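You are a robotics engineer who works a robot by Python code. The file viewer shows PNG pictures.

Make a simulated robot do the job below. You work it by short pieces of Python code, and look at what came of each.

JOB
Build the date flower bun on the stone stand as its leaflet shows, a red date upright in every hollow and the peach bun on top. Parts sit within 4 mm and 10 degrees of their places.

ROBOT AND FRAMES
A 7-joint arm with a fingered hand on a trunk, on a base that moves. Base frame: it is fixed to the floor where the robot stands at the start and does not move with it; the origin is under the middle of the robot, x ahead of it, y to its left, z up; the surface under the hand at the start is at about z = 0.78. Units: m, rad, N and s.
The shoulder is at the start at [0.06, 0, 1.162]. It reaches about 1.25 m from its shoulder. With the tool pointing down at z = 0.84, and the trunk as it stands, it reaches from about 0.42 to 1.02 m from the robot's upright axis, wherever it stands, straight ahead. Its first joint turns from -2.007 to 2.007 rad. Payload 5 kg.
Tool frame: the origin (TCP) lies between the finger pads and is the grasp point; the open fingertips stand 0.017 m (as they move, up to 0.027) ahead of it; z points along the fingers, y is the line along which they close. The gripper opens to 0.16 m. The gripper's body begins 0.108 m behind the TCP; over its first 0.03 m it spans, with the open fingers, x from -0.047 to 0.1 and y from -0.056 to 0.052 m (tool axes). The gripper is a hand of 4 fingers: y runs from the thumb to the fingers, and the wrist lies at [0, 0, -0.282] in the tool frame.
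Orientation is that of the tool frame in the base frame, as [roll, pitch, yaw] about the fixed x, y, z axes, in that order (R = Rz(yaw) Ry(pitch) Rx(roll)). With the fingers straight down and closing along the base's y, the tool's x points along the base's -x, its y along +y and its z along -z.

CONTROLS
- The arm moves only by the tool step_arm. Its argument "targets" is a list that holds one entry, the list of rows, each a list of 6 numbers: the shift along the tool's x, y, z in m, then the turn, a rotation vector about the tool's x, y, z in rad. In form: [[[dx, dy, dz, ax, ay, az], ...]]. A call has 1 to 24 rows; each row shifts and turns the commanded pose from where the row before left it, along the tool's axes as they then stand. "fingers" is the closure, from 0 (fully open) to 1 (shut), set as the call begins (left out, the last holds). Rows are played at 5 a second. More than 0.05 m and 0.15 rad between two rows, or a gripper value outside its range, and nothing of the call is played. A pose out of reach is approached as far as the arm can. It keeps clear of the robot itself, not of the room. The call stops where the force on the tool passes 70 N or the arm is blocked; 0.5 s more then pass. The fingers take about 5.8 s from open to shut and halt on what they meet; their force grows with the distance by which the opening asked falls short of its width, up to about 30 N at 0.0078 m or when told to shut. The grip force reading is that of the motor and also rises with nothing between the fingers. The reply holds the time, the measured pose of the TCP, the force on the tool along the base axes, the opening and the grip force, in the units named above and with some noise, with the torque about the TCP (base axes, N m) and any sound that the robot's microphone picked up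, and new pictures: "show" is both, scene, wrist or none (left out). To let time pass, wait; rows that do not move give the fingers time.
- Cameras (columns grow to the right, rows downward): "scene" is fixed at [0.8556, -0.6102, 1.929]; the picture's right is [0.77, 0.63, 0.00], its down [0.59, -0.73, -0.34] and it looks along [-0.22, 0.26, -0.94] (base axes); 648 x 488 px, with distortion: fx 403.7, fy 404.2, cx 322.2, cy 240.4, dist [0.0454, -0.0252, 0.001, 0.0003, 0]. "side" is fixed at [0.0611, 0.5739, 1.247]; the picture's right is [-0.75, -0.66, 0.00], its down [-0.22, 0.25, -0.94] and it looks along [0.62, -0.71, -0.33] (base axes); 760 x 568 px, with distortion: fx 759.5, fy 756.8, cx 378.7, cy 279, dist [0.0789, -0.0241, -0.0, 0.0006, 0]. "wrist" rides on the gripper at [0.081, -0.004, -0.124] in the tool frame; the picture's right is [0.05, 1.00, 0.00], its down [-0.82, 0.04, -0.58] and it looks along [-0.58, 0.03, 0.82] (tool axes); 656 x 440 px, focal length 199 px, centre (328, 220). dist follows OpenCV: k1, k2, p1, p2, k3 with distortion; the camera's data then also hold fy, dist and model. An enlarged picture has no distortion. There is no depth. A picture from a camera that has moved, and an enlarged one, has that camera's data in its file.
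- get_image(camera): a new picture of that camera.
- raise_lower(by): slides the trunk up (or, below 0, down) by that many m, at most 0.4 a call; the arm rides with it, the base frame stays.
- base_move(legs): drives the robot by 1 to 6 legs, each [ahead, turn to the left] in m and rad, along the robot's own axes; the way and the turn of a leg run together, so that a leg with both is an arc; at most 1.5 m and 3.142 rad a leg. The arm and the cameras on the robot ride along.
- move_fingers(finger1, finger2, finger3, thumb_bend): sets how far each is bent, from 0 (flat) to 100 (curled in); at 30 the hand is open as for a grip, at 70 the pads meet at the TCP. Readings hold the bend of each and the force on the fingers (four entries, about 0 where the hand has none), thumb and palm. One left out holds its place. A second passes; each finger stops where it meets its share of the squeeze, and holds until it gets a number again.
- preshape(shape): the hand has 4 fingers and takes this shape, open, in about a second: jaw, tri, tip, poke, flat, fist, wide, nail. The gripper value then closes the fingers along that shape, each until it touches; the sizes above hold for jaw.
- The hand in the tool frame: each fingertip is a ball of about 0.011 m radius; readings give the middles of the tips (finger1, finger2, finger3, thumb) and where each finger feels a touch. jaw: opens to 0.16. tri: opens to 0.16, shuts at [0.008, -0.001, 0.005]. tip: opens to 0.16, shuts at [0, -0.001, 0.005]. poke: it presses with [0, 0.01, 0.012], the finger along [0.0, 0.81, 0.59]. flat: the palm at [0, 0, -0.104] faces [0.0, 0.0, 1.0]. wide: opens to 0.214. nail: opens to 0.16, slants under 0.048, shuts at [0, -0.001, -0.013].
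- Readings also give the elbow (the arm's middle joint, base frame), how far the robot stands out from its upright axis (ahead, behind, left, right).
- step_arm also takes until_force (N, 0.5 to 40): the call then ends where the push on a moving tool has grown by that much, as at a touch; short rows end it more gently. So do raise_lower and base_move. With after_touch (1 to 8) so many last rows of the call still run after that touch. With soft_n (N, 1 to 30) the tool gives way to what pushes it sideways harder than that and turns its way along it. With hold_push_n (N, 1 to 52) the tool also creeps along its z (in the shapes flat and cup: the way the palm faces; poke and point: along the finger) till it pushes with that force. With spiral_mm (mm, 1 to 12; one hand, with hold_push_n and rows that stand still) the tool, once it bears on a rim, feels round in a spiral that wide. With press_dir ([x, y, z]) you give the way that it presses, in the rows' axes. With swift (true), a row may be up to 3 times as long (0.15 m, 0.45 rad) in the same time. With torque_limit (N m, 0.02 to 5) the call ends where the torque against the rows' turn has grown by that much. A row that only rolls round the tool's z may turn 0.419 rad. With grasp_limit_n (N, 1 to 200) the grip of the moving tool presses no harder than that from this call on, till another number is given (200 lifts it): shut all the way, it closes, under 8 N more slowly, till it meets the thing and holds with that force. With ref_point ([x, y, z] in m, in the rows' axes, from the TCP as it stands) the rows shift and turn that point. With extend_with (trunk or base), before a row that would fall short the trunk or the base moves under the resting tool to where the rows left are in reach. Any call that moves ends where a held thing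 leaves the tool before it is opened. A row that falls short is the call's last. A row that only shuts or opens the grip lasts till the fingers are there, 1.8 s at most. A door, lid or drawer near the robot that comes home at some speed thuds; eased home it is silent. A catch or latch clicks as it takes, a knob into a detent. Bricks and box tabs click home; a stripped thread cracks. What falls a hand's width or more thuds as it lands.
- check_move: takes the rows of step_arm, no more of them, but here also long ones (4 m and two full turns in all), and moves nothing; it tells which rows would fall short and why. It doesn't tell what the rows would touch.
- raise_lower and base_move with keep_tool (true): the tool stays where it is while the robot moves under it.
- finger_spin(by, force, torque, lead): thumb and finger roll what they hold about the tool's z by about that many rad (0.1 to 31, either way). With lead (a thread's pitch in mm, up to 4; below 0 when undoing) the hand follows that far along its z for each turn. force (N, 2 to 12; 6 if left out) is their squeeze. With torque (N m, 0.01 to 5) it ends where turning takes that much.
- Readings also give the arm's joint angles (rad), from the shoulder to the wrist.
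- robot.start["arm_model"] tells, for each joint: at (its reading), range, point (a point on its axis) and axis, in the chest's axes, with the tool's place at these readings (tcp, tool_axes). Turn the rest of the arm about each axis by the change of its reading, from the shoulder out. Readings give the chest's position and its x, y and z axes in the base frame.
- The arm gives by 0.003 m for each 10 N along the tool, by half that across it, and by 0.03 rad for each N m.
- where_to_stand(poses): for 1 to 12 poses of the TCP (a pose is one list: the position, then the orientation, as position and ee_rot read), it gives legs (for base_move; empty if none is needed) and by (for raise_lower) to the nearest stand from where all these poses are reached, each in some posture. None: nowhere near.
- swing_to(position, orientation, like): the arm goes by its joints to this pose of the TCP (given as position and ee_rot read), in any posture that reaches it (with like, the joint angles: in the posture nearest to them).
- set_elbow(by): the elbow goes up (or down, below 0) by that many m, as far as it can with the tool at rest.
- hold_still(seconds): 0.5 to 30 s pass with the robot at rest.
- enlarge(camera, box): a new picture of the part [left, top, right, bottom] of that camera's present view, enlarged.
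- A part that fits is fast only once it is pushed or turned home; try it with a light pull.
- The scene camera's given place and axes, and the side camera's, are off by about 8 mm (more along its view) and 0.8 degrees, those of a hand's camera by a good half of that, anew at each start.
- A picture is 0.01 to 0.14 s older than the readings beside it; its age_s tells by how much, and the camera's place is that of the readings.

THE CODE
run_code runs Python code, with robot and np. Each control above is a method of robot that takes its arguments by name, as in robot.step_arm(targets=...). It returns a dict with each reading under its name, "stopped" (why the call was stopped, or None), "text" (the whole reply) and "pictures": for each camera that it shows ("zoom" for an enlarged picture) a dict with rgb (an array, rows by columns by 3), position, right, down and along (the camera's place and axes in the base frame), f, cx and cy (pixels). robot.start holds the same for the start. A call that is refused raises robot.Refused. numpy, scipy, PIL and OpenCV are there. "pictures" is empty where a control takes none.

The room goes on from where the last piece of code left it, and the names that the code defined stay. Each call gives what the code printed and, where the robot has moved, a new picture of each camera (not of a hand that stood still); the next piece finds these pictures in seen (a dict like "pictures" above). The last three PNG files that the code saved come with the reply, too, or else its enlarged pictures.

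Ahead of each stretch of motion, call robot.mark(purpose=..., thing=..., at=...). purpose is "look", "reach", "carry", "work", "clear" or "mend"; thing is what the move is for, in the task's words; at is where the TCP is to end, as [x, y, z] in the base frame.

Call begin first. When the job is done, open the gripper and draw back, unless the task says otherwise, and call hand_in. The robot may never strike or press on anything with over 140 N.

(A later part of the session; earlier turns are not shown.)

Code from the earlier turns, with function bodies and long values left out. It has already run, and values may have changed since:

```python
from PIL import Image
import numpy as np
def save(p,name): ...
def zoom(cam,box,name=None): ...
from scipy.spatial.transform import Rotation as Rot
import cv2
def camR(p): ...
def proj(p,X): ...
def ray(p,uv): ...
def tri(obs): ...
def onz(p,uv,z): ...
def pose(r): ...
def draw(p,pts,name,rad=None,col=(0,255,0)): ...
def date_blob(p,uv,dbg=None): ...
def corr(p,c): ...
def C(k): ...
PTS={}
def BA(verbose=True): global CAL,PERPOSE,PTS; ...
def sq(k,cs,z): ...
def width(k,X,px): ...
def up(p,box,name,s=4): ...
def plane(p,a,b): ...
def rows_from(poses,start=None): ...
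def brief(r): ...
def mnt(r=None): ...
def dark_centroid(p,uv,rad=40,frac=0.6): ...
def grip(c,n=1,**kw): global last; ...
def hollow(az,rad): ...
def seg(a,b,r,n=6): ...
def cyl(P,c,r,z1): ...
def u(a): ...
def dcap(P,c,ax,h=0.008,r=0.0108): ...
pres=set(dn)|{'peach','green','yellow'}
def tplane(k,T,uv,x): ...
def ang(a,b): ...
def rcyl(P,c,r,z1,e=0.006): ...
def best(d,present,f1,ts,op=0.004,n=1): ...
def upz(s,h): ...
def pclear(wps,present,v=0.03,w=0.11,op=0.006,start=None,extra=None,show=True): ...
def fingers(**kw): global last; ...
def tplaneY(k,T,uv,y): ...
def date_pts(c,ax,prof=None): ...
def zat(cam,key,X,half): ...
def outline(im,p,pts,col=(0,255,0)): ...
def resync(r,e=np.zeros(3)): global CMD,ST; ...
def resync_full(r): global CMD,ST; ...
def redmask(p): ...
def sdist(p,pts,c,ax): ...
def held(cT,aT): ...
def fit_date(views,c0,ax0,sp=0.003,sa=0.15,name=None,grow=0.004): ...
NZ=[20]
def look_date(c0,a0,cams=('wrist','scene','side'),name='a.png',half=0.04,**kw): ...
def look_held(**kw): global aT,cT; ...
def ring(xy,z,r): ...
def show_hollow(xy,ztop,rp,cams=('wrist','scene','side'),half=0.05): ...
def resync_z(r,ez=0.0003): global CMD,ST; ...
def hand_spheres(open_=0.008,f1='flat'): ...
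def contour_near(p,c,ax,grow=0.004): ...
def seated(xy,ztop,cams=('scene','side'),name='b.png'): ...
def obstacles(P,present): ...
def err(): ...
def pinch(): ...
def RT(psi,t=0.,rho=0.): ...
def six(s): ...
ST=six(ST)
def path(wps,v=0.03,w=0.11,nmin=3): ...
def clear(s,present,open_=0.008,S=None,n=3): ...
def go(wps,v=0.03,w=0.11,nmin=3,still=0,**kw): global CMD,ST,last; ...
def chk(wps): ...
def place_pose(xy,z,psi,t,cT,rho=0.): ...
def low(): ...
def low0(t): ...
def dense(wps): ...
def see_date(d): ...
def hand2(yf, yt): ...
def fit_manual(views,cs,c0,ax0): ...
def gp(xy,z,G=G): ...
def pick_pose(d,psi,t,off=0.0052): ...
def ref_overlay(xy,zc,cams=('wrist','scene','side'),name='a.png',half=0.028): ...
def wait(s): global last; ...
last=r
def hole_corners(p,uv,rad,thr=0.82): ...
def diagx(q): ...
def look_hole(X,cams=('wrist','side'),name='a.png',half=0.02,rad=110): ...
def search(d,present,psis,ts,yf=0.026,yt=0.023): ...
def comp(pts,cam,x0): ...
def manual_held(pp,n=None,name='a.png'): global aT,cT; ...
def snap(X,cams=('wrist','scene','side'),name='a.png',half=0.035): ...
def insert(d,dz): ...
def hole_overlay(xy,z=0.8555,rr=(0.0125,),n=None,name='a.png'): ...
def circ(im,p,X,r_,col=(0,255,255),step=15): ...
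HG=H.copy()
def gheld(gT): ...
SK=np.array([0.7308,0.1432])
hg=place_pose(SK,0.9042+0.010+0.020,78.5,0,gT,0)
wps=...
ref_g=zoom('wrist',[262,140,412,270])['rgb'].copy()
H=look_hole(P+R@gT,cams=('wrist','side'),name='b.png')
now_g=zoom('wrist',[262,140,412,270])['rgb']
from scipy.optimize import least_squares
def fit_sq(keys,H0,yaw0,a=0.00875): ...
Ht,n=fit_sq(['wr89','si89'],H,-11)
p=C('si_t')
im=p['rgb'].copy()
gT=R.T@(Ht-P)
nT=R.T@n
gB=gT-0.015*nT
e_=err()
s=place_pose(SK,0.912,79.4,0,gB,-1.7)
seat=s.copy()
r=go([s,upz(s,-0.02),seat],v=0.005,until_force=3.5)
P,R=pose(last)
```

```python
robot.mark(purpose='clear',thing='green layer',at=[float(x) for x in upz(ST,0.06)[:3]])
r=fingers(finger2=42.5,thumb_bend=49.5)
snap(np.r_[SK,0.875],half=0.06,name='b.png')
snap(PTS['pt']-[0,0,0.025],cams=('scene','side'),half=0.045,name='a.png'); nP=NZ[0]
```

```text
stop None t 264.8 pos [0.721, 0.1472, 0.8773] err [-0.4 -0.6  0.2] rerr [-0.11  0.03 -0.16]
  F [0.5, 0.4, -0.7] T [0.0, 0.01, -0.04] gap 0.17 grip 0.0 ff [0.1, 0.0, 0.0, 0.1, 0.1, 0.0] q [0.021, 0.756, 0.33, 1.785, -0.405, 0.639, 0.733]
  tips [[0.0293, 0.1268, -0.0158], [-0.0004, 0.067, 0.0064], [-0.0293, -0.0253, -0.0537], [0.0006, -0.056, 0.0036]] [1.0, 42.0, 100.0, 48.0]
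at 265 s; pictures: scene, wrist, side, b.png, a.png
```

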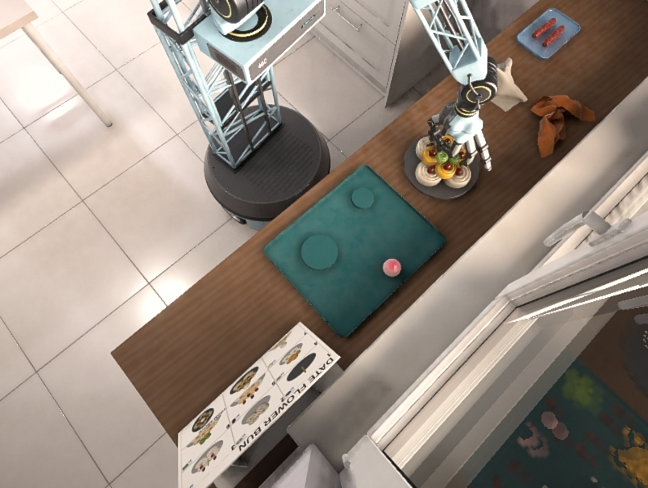

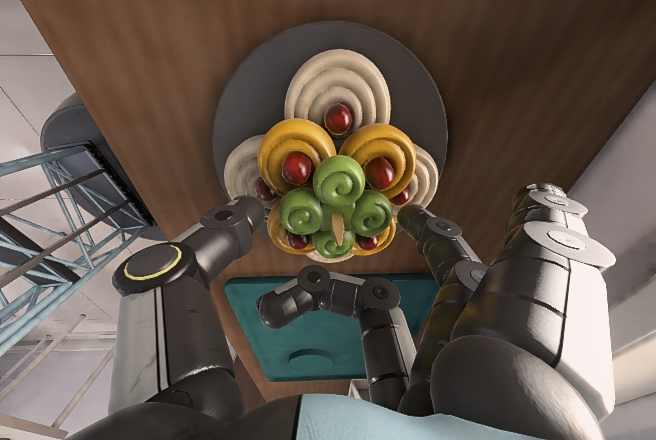

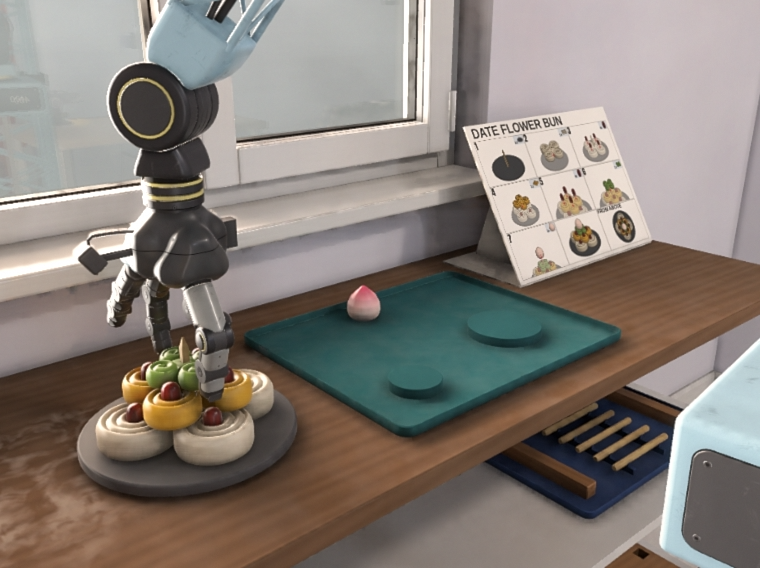

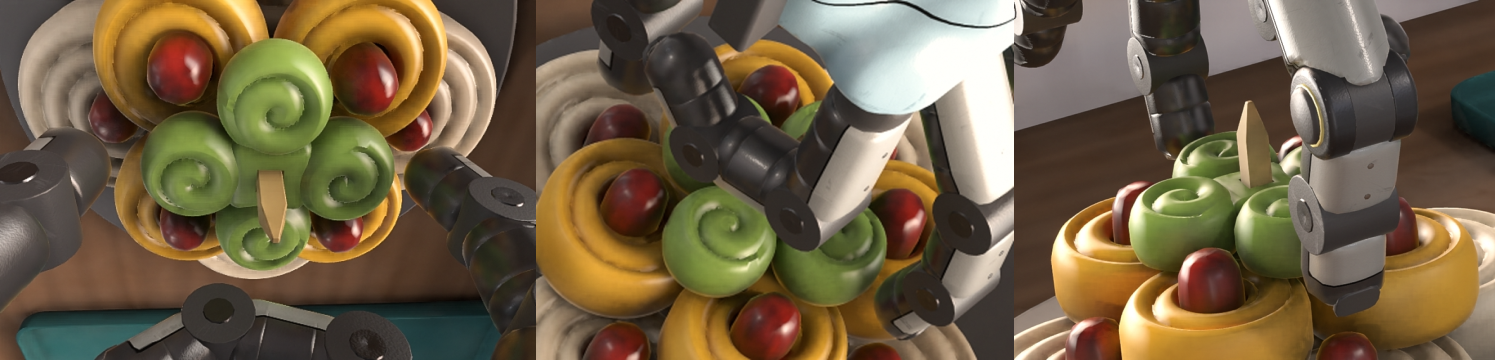

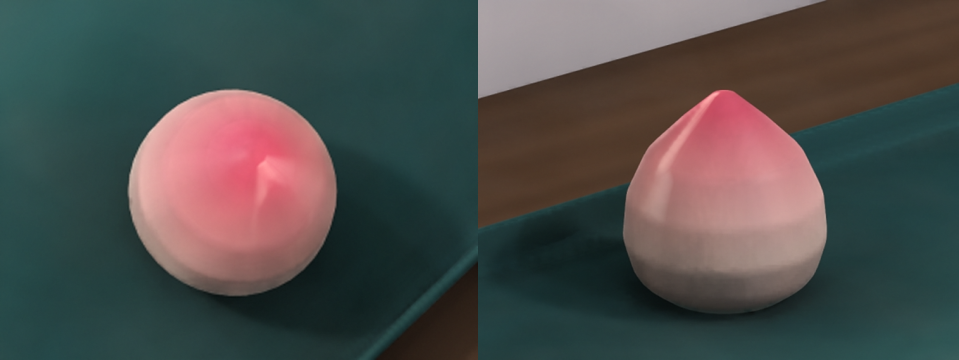

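```python
def peach_mask(p,X):
    im=p['rgb'].astype(int); R_,G_,B_=im[...,0],im[...,1],im[...,2]
    m=((R_>G_+3)&(B_>0.86*G_)&(R_>45)).astype(np.uint8); m=cv2.morphologyEx(m,cv2.MORPH_OPEN,np.ones((7,7),np.uint8))
    n_,lab=cv2.connectedComponents(m); q=proj(p,X)[0]; m=(lab==lab[int(q[1]),int(q[0])]).astype(np.uint8)
    cs,_=cv2.findContours(m,cv2.RETR_EXTERNAL,cv2.CHAIN_APPROX_NONE); return max(cs,key=len)[::8,0].astype(float)
def lathe(b,n,prof):
    e1=np.cross(n,[0,1,0]); e1/=np.linalg.norm(e1); e2=np.cross(n,e1); A=np.linspace(0,2*np.pi,48,endpoint=False)
    return np.concatenate([b+h_*n+r_*(np.cos(A)[:,None]*e1+np.sin(A)[:,None]*e2) for r_,h_ in prof])
def sil_res(p,W,pts):
    hull=cv2.convexHull(proj(p,W).astype(np.float32)); return np.array([cv2.pointPolygonTest(hull,(float(a),float(b)),True) for a,b in pts])
V=[C('sc%d'%nP),C('si%d'%nP)]; Xc=PTS['pt']-[0,0,0.03]; OB=[peach_mask(p,Xc) for p in V]
hs=[0,0.006,0.016,0.026,0.037,0.054]
def f(x): 
    W=lathe(np.r_[x[:2]/1000,0.7853],np.array([0,0,1.]),list(zip(np.r_[x[2:7],1.2]/1000,hs[:-1]+[x[7]/1000])))
    return np.concatenate([sil_res(p,W,o) for p,o in zip(V,OB)])
s_=least_squares(f,np.r_[PTS['pt'][:2]*1000,17,22,25.5,25,19,54],diff_step=2e-4,loss='soft_l1'); print(s_.x,np.abs(s_.fun).mean())
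PB=np.r_[s_.x[:2]/1000,0.7853]; PROF=list(zip(np.r_[s_.x[2:7],1.2]/1000,hs[:-1]+[s_.x[7]/1000]))
ims=[]
for p,o in zip(V,OB):
    im=p['rgb'].copy(); outline(im,p,lathe(PB,np.array([0,0,1.]),PROF))
    for a,b in o: cv2.circle(im,(int(a),int(b)),1,(0,200,255),-1)
    ims.append(cv2.resize(im,(int(im.shape[1]*440/im.shape[0]),440),interpolation=cv2.INTER_AREA))
Image.fromarray(np.hstack(ims)).save('a.png')
pp=np.r_[PB[:2],0.8095,124.5,0,0]
print(clear(pp,pres,S=hand2(0.040,0.0425),n=5))
wps=[upz(ST,0.05),np.r_[0.728,0.11,0.955,84,0,-1],np.r_[0.765,-0.10,0.945,112,0,0],np.r_[0.795,-0.222,0.90,124.5,0,0],upz(pp,0.062)+np.r_[-0.003,0,0,0,0,0],upz(pp,0.04)]
pclear(wps[2:],pres,v=0.025,w=0.11,op=0.02,start=wps[1])
S=path([ST]+wps,0.03,0.11); print(len(S)); r_=chk(S[-24:])
```

```text
[ 813.2398 -238.5475    3.4059   22.4497   25.8907   24.9596   20.7893   55.896 ] 0.9492154171300882
[('peach', 3), ('rim', 10), ('sill', 52), ('riser', 88), ('stand', 200)]
clear [('peach', (17, 1.0)), ('sill', (36, 0.91)), ('rim', (40, 1.0)), ('skewer', (55, 0.03)), ('Y2', (68, 0.03)), ('Y3', (68, 0.03))] rows 19
19
every row is in reach
at 265 s; pictures: scene, wrist, side, a.png
```

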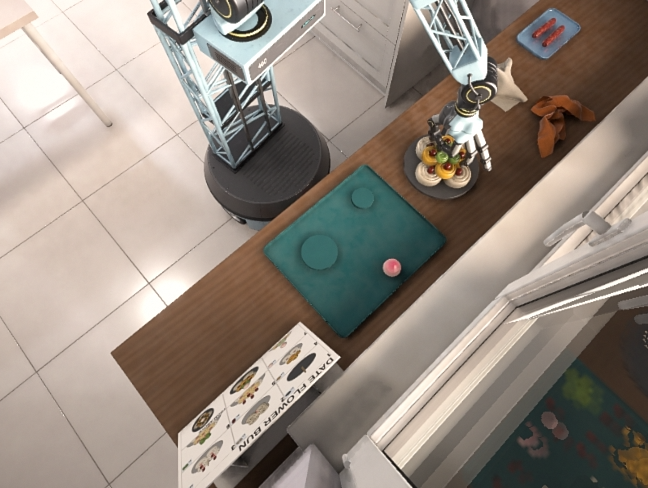

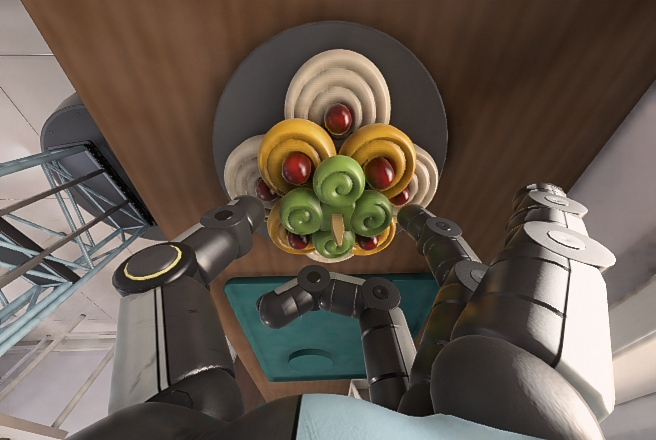

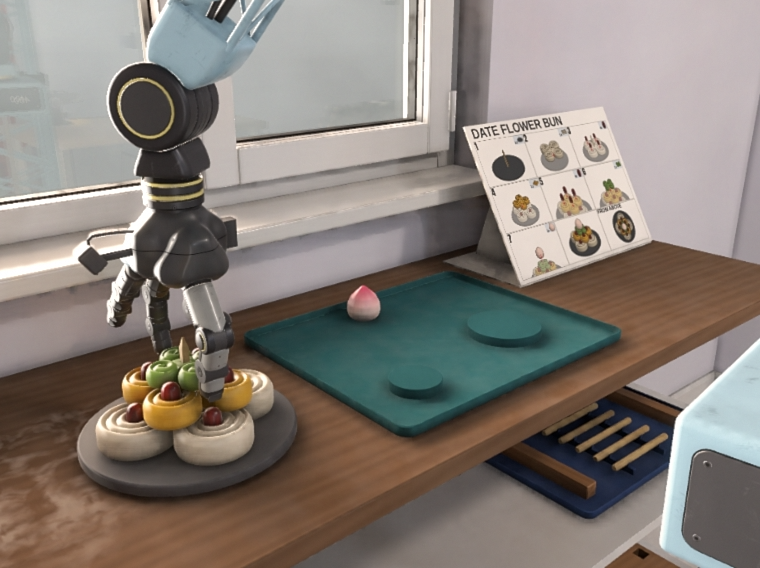

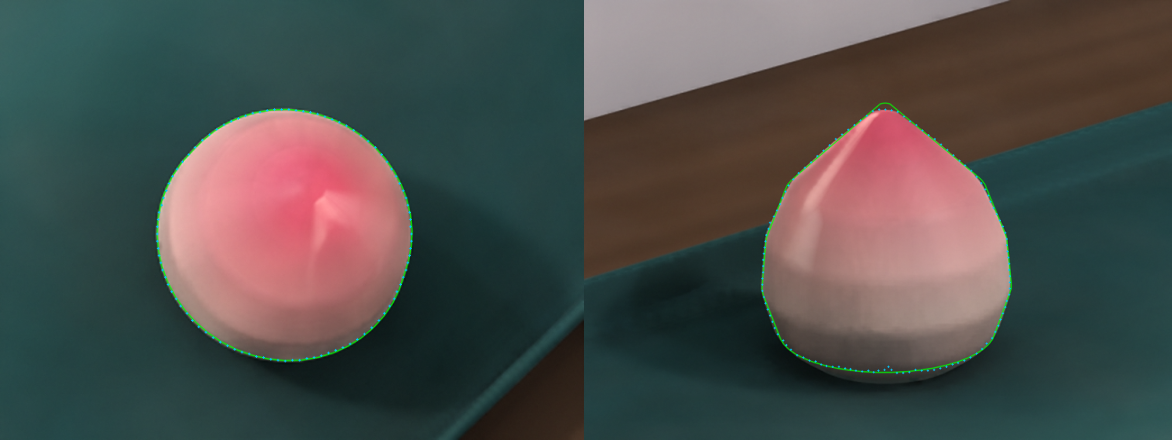

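```python
PROF[0]=(0.018,0); PROF[-1]=(0.002,0.0545); PTS['pt']=np.r_[PB[:2],0.8398]
pp[2]=0.8080
wps[-2]=upz(pp,0.068)+np.r_[-0.003,0,0,0,0,0]; wps[-1]=upz(pp,0.04)
r=go(wps[:2],v=0.02,w=0.1)
if not r['stopped']:
    robot.mark(purpose='reach',thing='peach bun',at=[float(x) for x in pp[:3]])
    r=fingers(finger2=54.8,thumb_bend=54.8)
    r=go(wps[2:],v=0.025,w=0.10)
    P,R=pose(last); print(r['fingertips'],R.T@(PB-P))
    snap(PB+[0,0,0.025],half=0.05); nP2=NZ[0]
```

```text
stop None t 266.6 pos [0.7287, 0.109, 0.9539] err [ 0.7 -1.  -1.1] rerr [ 0.06 -0.01 -0.06]
  F [0.1, 0.2, 1.4] T [-0.01, 0.01, 0.04] gap 0.1696 grip 0.0 ff [0.0, 0.0, 0.0, 0.0, 0.0, 0.1] q [0.129, 0.658, 0.396, 1.766, -0.351, 0.771, 0.548]
stop None t 267.7 pos [0.7284, 0.1093, 0.9539] err [ 0.4 -0.7 -1.1] rerr [-0.06 -0.   -0.06]
  F [0.4, -0.2, 0.5] T [-0.01, 0.0, 0.04] gap 0.1598 grip 0.1 ff [0.1, 0.0, 0.0, 0.0, 0.0, 0.0] q [0.129, 0.658, 0.396, 1.766, -0.351, 0.771, 0.548]
  tips [[0.0293, 0.1268, -0.0158], [0.0005, 0.0428, 0.0062], [-0.0293, -0.0253, -0.0537], [0.0005, -0.0449, 0.0035]] [1.0, 54.0, 100.0, 54.0]
stop None t 271.9 pos [0.814, -0.24, 0.8482] err [ 0.8 -1.5  0.2] rerr [-0.13  0.09  0.06]
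  F [0.5, -0.2, -0.2] T [0.01, 0.0, 0.01] gap 0.1598 grip 0.3 ff [0.0, 0.0, 0.0, 0.1, 0.0, 0.0] q [0.616, 1.012, 0.513, 1.398, -0.574, 0.88, -0.538]
[[0.0293, 0.1268, -0.0158], [0.0005, 0.0428, 0.0062], [-0.0293, -0.0253, -0.0537], [0.0005, -0.0449, 0.0035]] [0.0017 0.0004 0.0629]
at 272 s; pictures: scene, wrist, side, a.png
```

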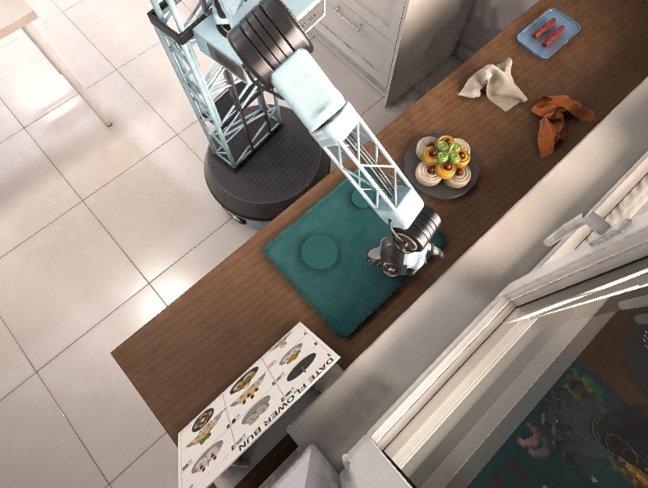

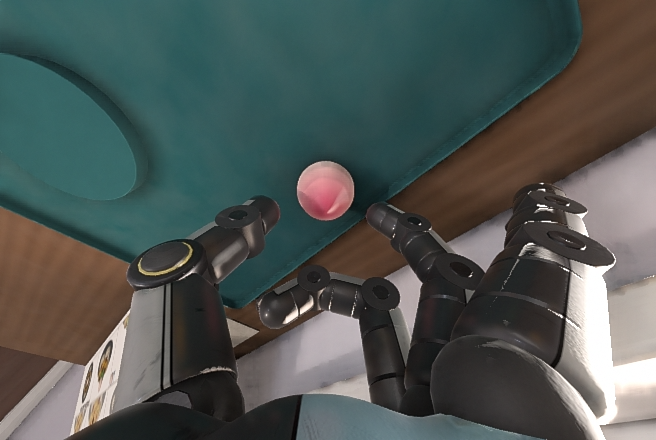

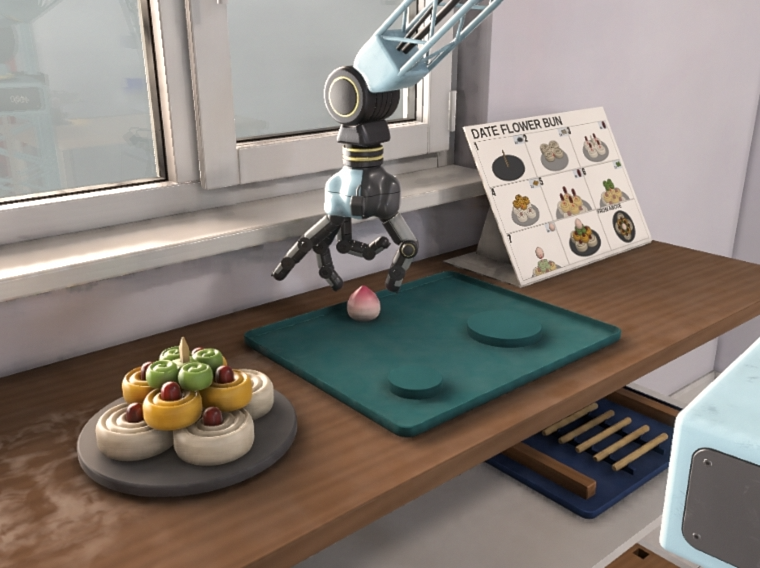

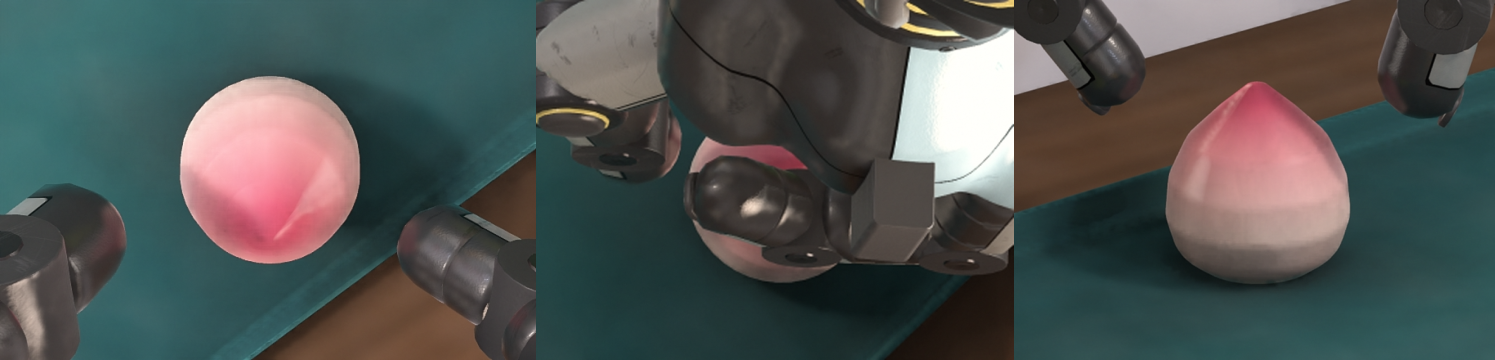

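```python
def fit_peach(V,OB,b0,n0=np.array([0,0,1.]),tilt=True,name='a.png',fixz=False):
    def mk(x):
        n=n0+np.r_[x[3:5]/57.3,0] if tilt else n0; return b0+np.r_[x[:2],0 if fixz else x[2]]/1000,n/np.linalg.norm(n)
    def f(x):
        W=lathe(*mk(x-100),PROF); return np.r_[np.concatenate([sil_res(p,W,o) for p,o in zip(V,OB)]),0.02*(x-100)]
    s=least_squares(f,np.full(5,100.),diff_step=1e-3,loss='cauchy',f_scale=2.); b,n=mk(s.x-100); ims=[]
    for p,o in zip(V,OB):
        im=p['rgb'].copy(); outline(im,p,lathe(b,n,PROF))
        for a_,b_ in o: cv2.circle(im,(int(a_),int(b_)),1,(0,200,255),-1)
        q=proj(p,b+0.0547*n)[0]; cv2.circle(im,(int(q[0]),int(q[1])),2,(0,0,255),-1)
        ims.append(cv2.resize(im,(int(im.shape[1]*440/im.shape[0]),440),interpolation=cv2.INTER_AREA))
    Image.fromarray(np.hstack(ims)).save(name); print('base',b,'axis',n,'tilt',np.degrees(np.arccos(n[2])).round(1),'res',np.median(np.abs(s.fun)).round(2)); return b,n
V=[C('wr%d'%nP2)]; b,n=fit_peach(V,[peach_mask(p,PB+[0,0,0.025]) for p in V],PB,tilt=False,fixz=True); print(R.T@(b-P))
PBw=b.copy()
snap(np.r_[SK,0.885],cams=('scene','side'),half=0.03,name='b.png'); ims=[]
for k in ('sc','si'):
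    p=C(k+str(NZ[0])); im=p['rgb'].copy(); q=proj(p,PTS['tip'])[0]; cv2.circle(im,(int(q[0]),int(q[1])),3,(0,0,255),-1); ims.append(cv2.resize(im,(int(im.shape[1]*440/im.shape[0]),440),interpolation=cv2.INTER_AREA))
Image.fromarray(np.hstack(ims)).save('b.png')
```

```text
base [ 0.8127 -0.238   0.7853] axis [0. 0. 1.] tilt 0.0 res 0.66
[0.0024 0.0002 0.0629]
at 272 s; pictures: a.png, b.png
```

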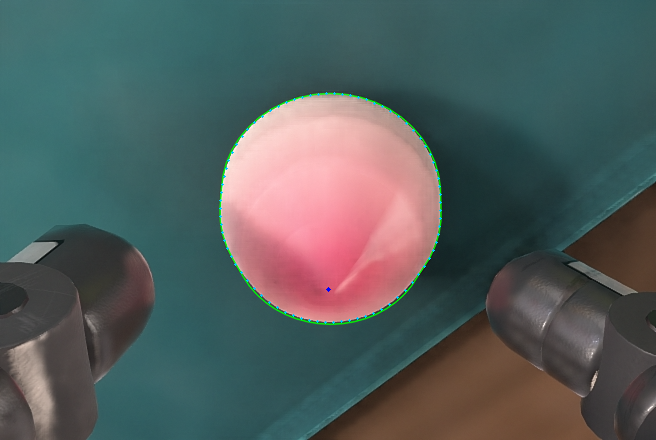

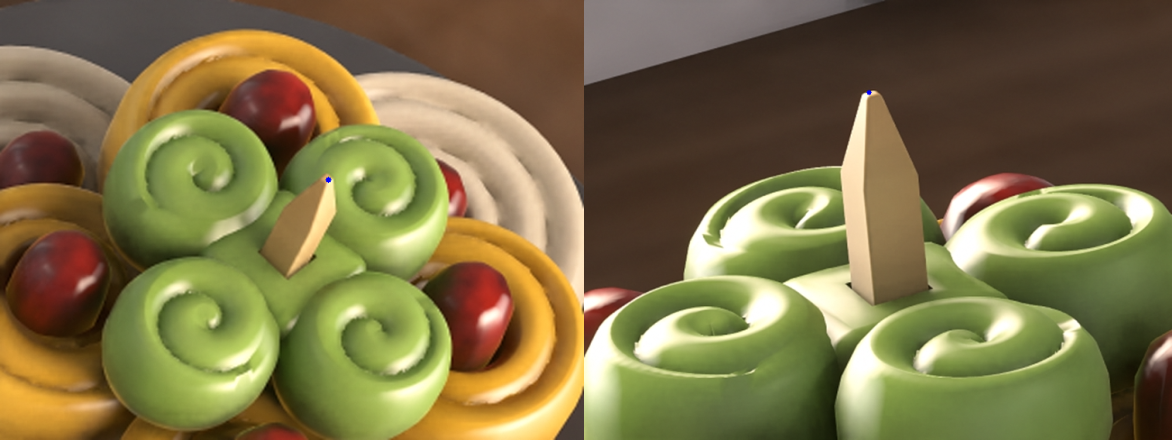

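```python
pp[:3]+=0.0011*u(124.5)-0.0005*u(34.5)
r=go([upz(pp,0.025),pp],v=0.007,until_force=2.5)
if r['stopped']: resync_z(r,0.0)
P,R=pose(last); bt=R.T@((PB+PBw)/2-P); print(bt)
if not r['stopped'] and abs(bt[0])<0.0013 and abs(bt[1])<0.002:
    r=fingers(finger2=65,thumb_bend=59)
    r=wait(0.6); print(r['finger forces'])
snap(PB+[0,0,0.025],half=0.05); nP3=NZ[0]
```

```text
stop None t 274.1 pos [0.8123, -0.2395, 0.8077] err [ 0.1 -1.6 -0.3] rerr [-0.13  0.09  0.06]
  F [-0.3, -0.5, 0.3] T [0.03, 0.03, 0.01] gap 0.1598 grip 0.1 ff [0.0, 0.0, 0.1, 0.0, 0.0, 0.1] q [0.6, 1.063, 0.485, 1.391, -0.588, 0.833, -0.529]
[0.0006 0.0013 0.0224]
stop None t 275.3 pos [0.8125, -0.2394, 0.8082] err [ 0.3 -1.5  0.2] rerr [-0.13  0.09  0.06]
  F [0.7, 0.3, 0.8] T [-0.03, 0.01, 0.0] gap 0.1506 grip 2.8 ff [0.1, 3.5, 0.0, 0.1, 3.3, 0.1] q [0.6, 1.061, 0.485, 1.393, -0.586, 0.833, -0.529]
  tips [[0.0293, 0.1268, -0.0158], [-0.0003, 0.0325, 0.008], [-0.0293, -0.0253, -0.0537], [0.0002, -0.0364, 0.0055]] [1.0, 59.0, 100.0, 59.0]
stop None t 275.9 pos [0.8122, -0.2397, 0.8081] err [-0.  -1.8  0.1] rerr [-0.13  0.09  0.06]
  F [-0.5, 0.6, 0.1] T [-0.02, 0.0, 0.01] gap 0.1486 grip 5.0 ff [0.0, 4.7, 0.0, 0.0, 5.3, 0.0] q [0.6, 1.061, 0.485, 1.393, -0.588, 0.833, -0.529]
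  tips [[0.0293, 0.1268, -0.0158], [-0.0004, 0.0336, 0.0079], [-0.0293, -0.0253, -0.0537], [0.0002, -0.0338, 0.0038]] [1.0, 58.0, 100.0, 59.0] [None, [0.0019, 0.0249, 0.0073], None, [-0.0018, -0.0241, 0.0035]]
[0.0, 4.7, 0.0, 0.0, 5.3, 0.0]
at 276 s; pictures: scene, wrist, side, a.png
```

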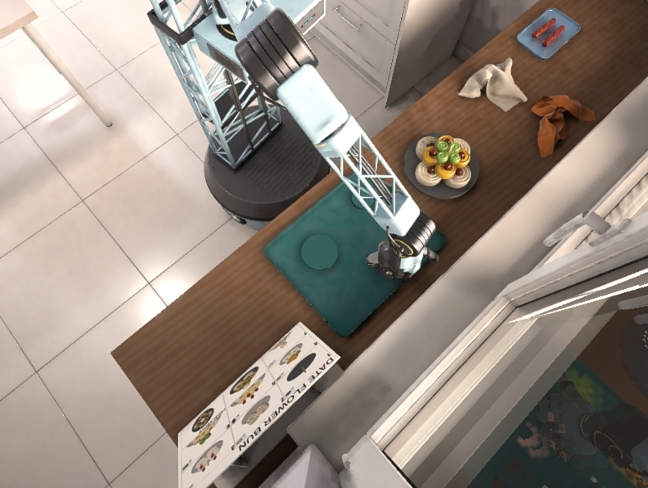

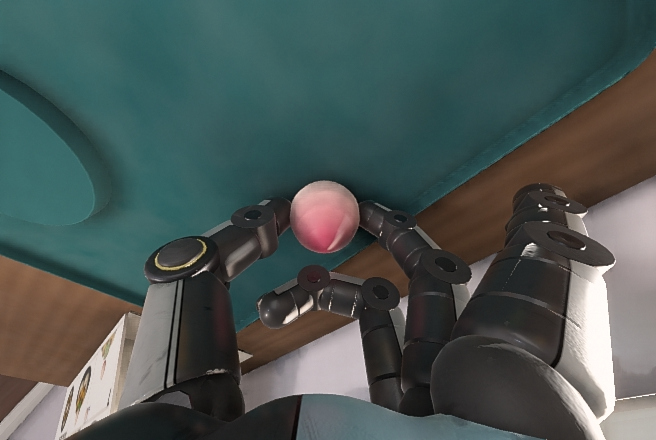

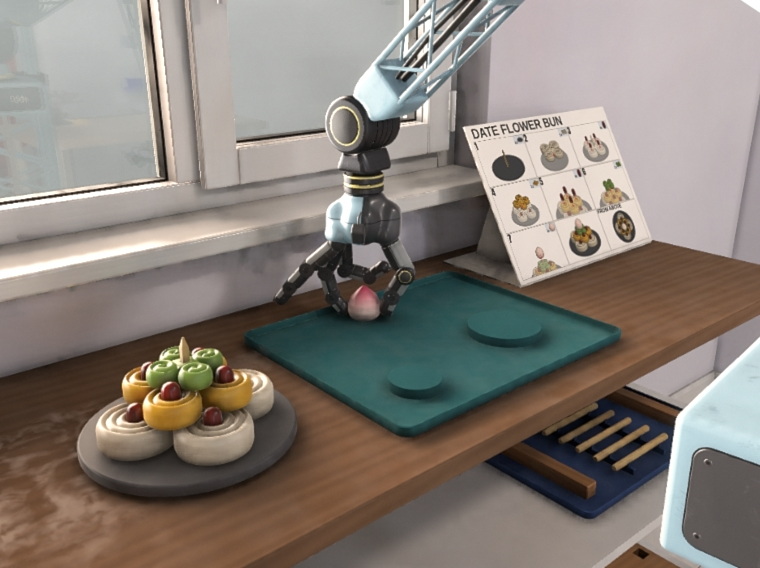

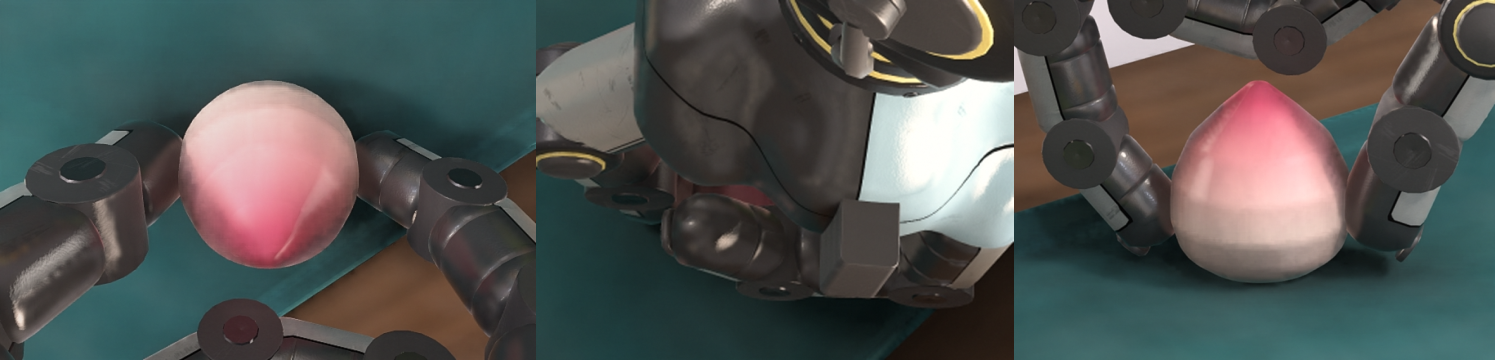

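```python
P,R=pose(last)
V=[C('wr%d'%nP3),C('si%d'%nP3)]; b,n=fit_peach(V,[peach_mask(p,PB+[0,0,0.025]) for p in V],PB,tilt=False,name='b.png'); bT=R.T@(b-P); print(bT)
pres.discard('peach')
hp=place_pose(SK,0.9142,124.5,0,bT,0)
wps=[upz(ST,0.028),np.r_[0.79,-0.215,0.885,124.5,0,0],np.r_[0.75,-0.03,0.955,124.5,0,0],upz(hp,0.022)+np.r_[0,-0.012,0,0,0,0],hp]
m=pclear(wps,pres,v=0.025,w=0.10,op=0.013,extra=np.array([np.r_[bT-[0,0,0.022],0.026]]))
S=path([ST]+wps,0.024,0.10); r_=chk(S[-24:])
if m>3 and 'every row' in r_['text']:
    robot.mark(purpose='carry',thing='peach bun',at=[float(hp[0]),float(hp[1]),0.902])
    r=go(wps,v=0.024,w=0.1)
    P,R=pose(last); print(r['fingertips'],P+R@bT)
    snap(P+R@bT+[0,0,0.015],half=0.05); nP4=NZ[0]
```

```text
base [ 0.8132 -0.2393  0.7859] axis [0. 0. 1.] tilt 0.0 res 75.24
[-0.0002  0.0011  0.0222]
clear [('skewer', (5, 1.0)), ('rim', (15, 0.02)), ('sill', (45, 0.12)), ('Y3', (49, 1.0)), ('Y2', (49, 1.0)), ('Y0', (49, 1.0))] rows 22
every row is in reach

stop None t 280.9 pos [0.7304, 0.1413, 0.9357] err [ 0.7 -1.5 -0.7] rerr [ 0.14  0.2  -0.11]
  F [-1.2, 0.0, 0.5] T [0.0, -0.01, -0.03] gap 0.1486 grip 4.7 ff [0.0, 4.8, 0.0, 0.0, 4.6, 0.0] q [0.199, 0.744, 0.567, 1.737, -0.517, 0.819, 0.009]
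[[0.0293, 0.1268, -0.0158], [-0.0004, 0.0336, 0.0079], [-0.0293, -0.0253, -0.0537], [0.0002, -0.0338, 0.0038]] [0.7314 0.1418 0.9135]
at 281 s; pictures: scene, wrist, side, b.png, a.png
```

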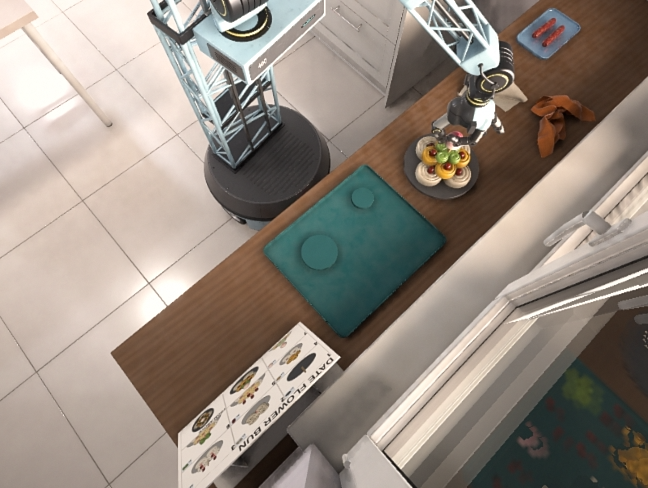

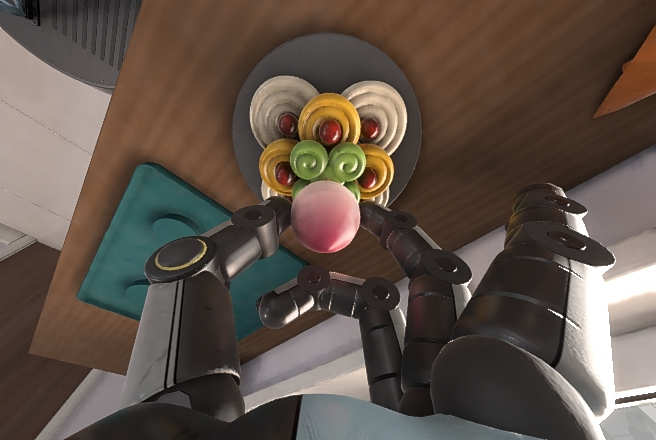

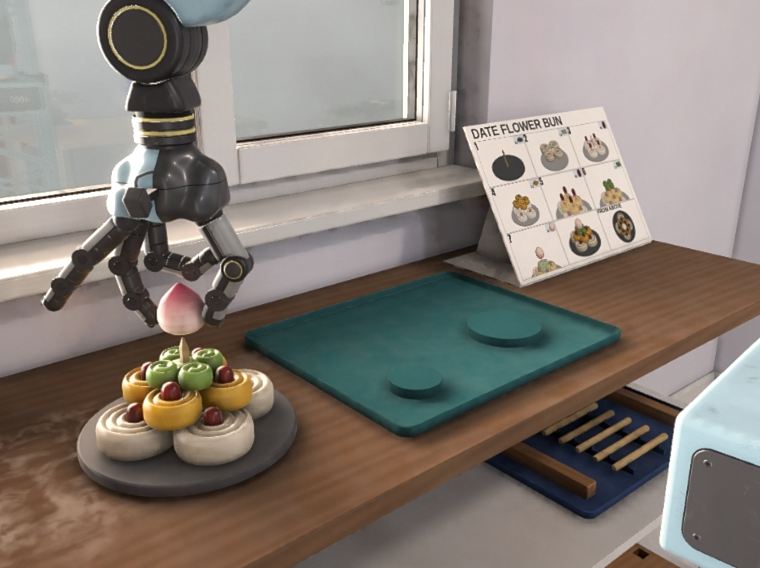

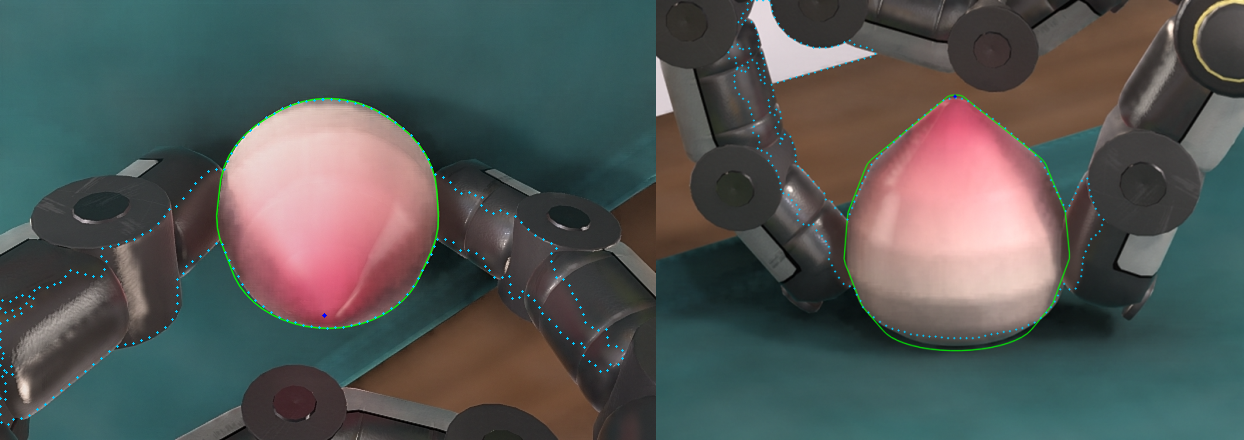

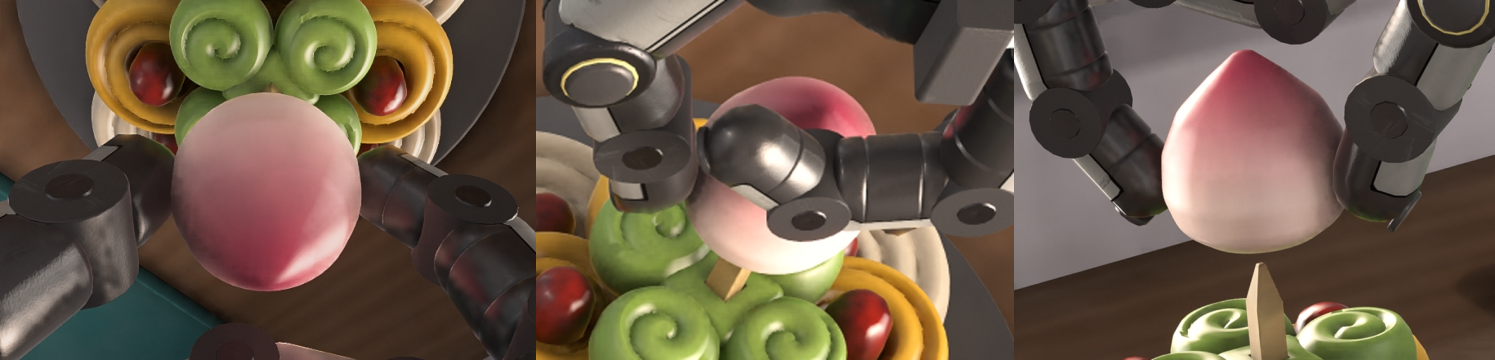

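```python
def edge_pts(p,b,n,keep=None,w=9):
    hull=cv2.convexHull(proj(p,lathe(b,n,PROF)).astype(np.float32))[:,0]; c0=hull.mean(0)
    L=np.r_[0,np.cumsum(np.linalg.norm(np.diff(np.r_[hull,hull[:1]],axis=0),axis=1))]; t=np.linspace(0,L[-1],90,endpoint=False)
    Q=np.c_[np.interp(t,L,np.r_[hull[:,0],hull[0,0]]),np.interp(t,L,np.r_[hull[:,1],hull[0,1]])]
    lab=cv2.cvtColor(cv2.GaussianBlur(p['rgb'],(3,3),0.8),cv2.COLOR_RGB2LAB).astype(np.float32); out=[]
    for q in Q:
        d=(q-c0)/np.linalg.norm(q-c0); ang=np.degrees(np.arctan2(-d[1],d[0]))%360
        if keep and not any(a<=ang<=b_ for a,b_ in keep): continue
        s=np.arange(-w,w+.1,0.5); X=(q+s[:,None]*d).astype(np.float32); v=cv2.remap(lab,X[None,:,0],X[None,:,1],cv2.INTER_LINEAR)[0]
        g=np.linalg.norm((v[2:]-v[:-2])*[1,2,2],axis=1); j=g.argmax()
        if g[j]>5: out.append(X[j+1])
    return np.array(out)
P,R=pose(last); V=[C(k+str(nP4)) for k in ('wr','sc','si')]; b0=P+R@bT; n0=np.array([0,0,1.])
OB=[edge_pts(V[0],b0,n0),edge_pts(V[1],b0,n0,[(30,130),(200,310)]),edge_pts(V[2],b0,n0,[(30,320)])]
b,n=fit_peach(V,OB,b0); print(b-np.r_[SK,0])
```

```text
base [0.7298 0.1414 0.913 ] axis [ 0.053  -0.0109  0.9985] tilt 3.1 res 0.82
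[-0.001  -0.0018  0.913 ]
at 281 s; pictures: a.png
```

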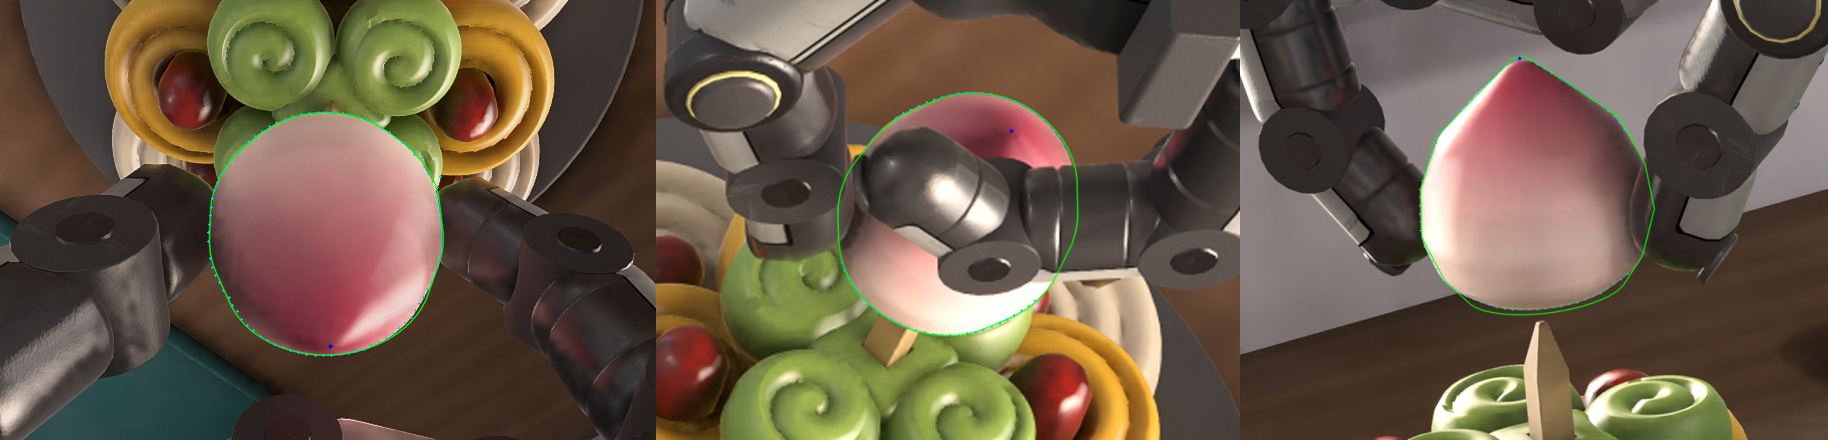

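```python
s=ST+np.r_[0.0005,0.0014,-0.006,0,0,0]
r=go([s,upz(s,-0.014),upz(s,-0.0335)],v=0.004,until_force=3.0)
if r['stopped']: resync_z(r,0.0)
P,R=pose(last); print(r['fingertips'],'base',P+R@bT,r.get('touch'))
snap(P+R@bT+[0,0,0.015],half=0.05); nP5=NZ[0]
```

```text
stop stopped in row 12: the force on the tool changed by as much as was asked; the commanded pose now lies on the row's line, as far along as the tool got t 283.8 pos [0.7304, 0.1428, 0.9005] err [ 0.2 -1.4  3.6] rerr [0.04 0.14 0.06]
  F [-1.3, -0.5, -0.3] T [-0.03, 0.0, 0.0] gap 0.1486 grip 4.9 ff [0.0, 4.3, 0.0, 0.0, 5.4, 0.0] q [0.175, 0.787, 0.534, 1.738, -0.541, 0.77, 0.026]
[[0.0293, 0.1268, -0.0158], [-0.0004, 0.0336, 0.0079], [-0.0293, -0.0253, -0.0537], [0.0002, -0.0338, 0.0038]] base [0.7314 0.1433 0.8783] [None, [0.0027, 0.0256, 0.0075], None, [-0.0023, -0.0231, 0.003]]
at 284 s; pictures: scene, wrist, side, a.png
```

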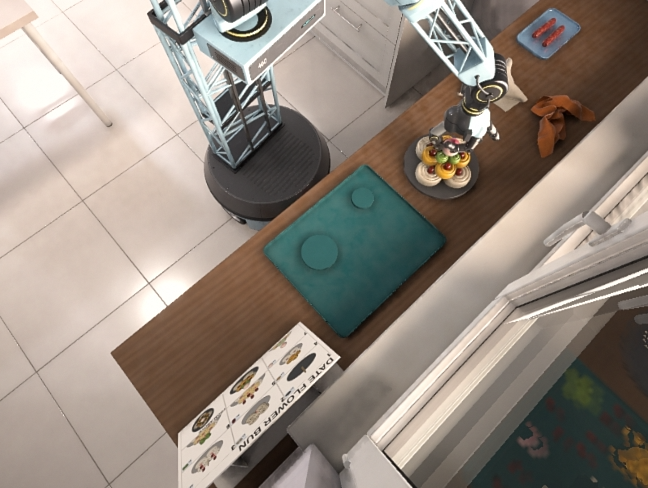

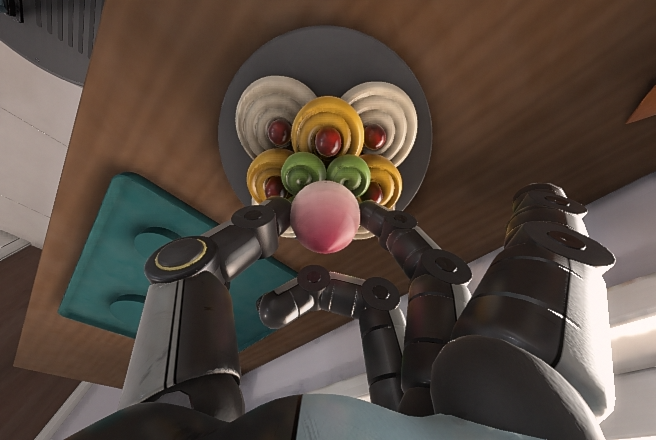

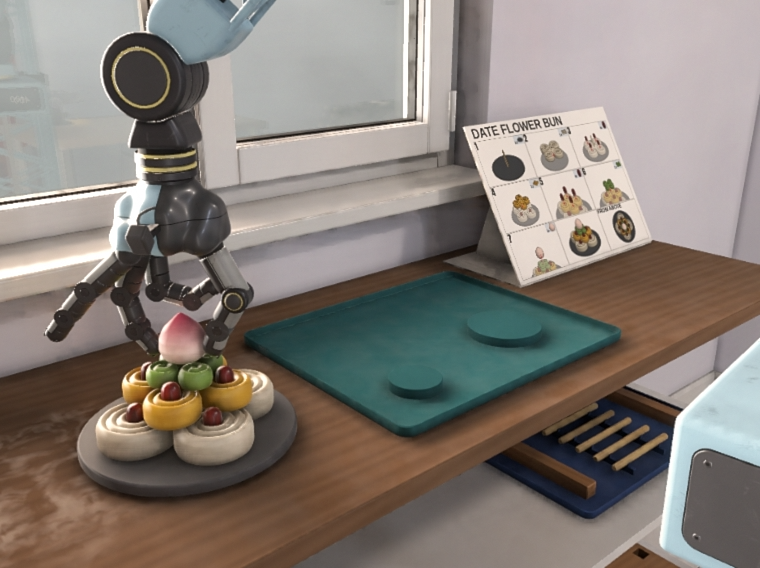

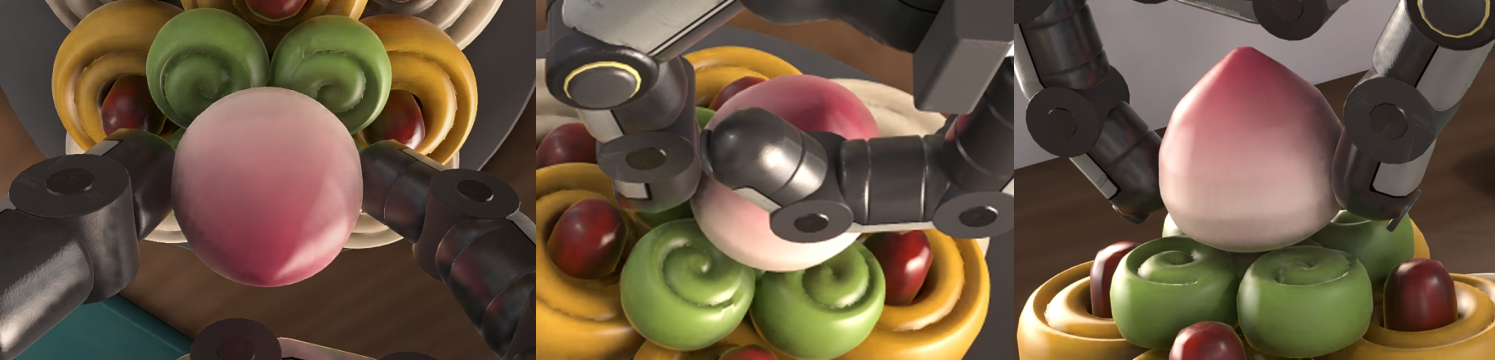

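```python
END=np.r_[0.66,-0.10,1.03,124.5,0,0]
robot.mark(purpose='clear',thing='peach bun',at=[float(x) for x in END[:3]])
r=fingers(finger2=48,thumb_bend=48)
snap(np.r_[SK,0.893],half=0.05)
```

```text
stop None t 285.0 pos [0.7324, 0.1436, 0.9005] err [ 2.2 -0.6  0. ] rerr [0.11 0.04 0.06]
  F [0.5, -0.7, 0.7] T [-0.02, 0.02, 0.01] gap 0.1714 grip 0.0 ff [0.0, 0.1, 0.0, 0.0, 0.0, 0.1] q [0.173, 0.789, 0.534, 1.735, -0.541, 0.77, 0.028]
  tips [[0.0293, 0.1268, -0.0158], [0.0002, 0.0534, 0.0067], [-0.0293, -0.0253, -0.0537], [-0.0003, -0.0563, 0.0045]] [1.0, 49.0, 100.0, 48.0]
at 285 s; pictures: scene, wrist, side, a.png
```

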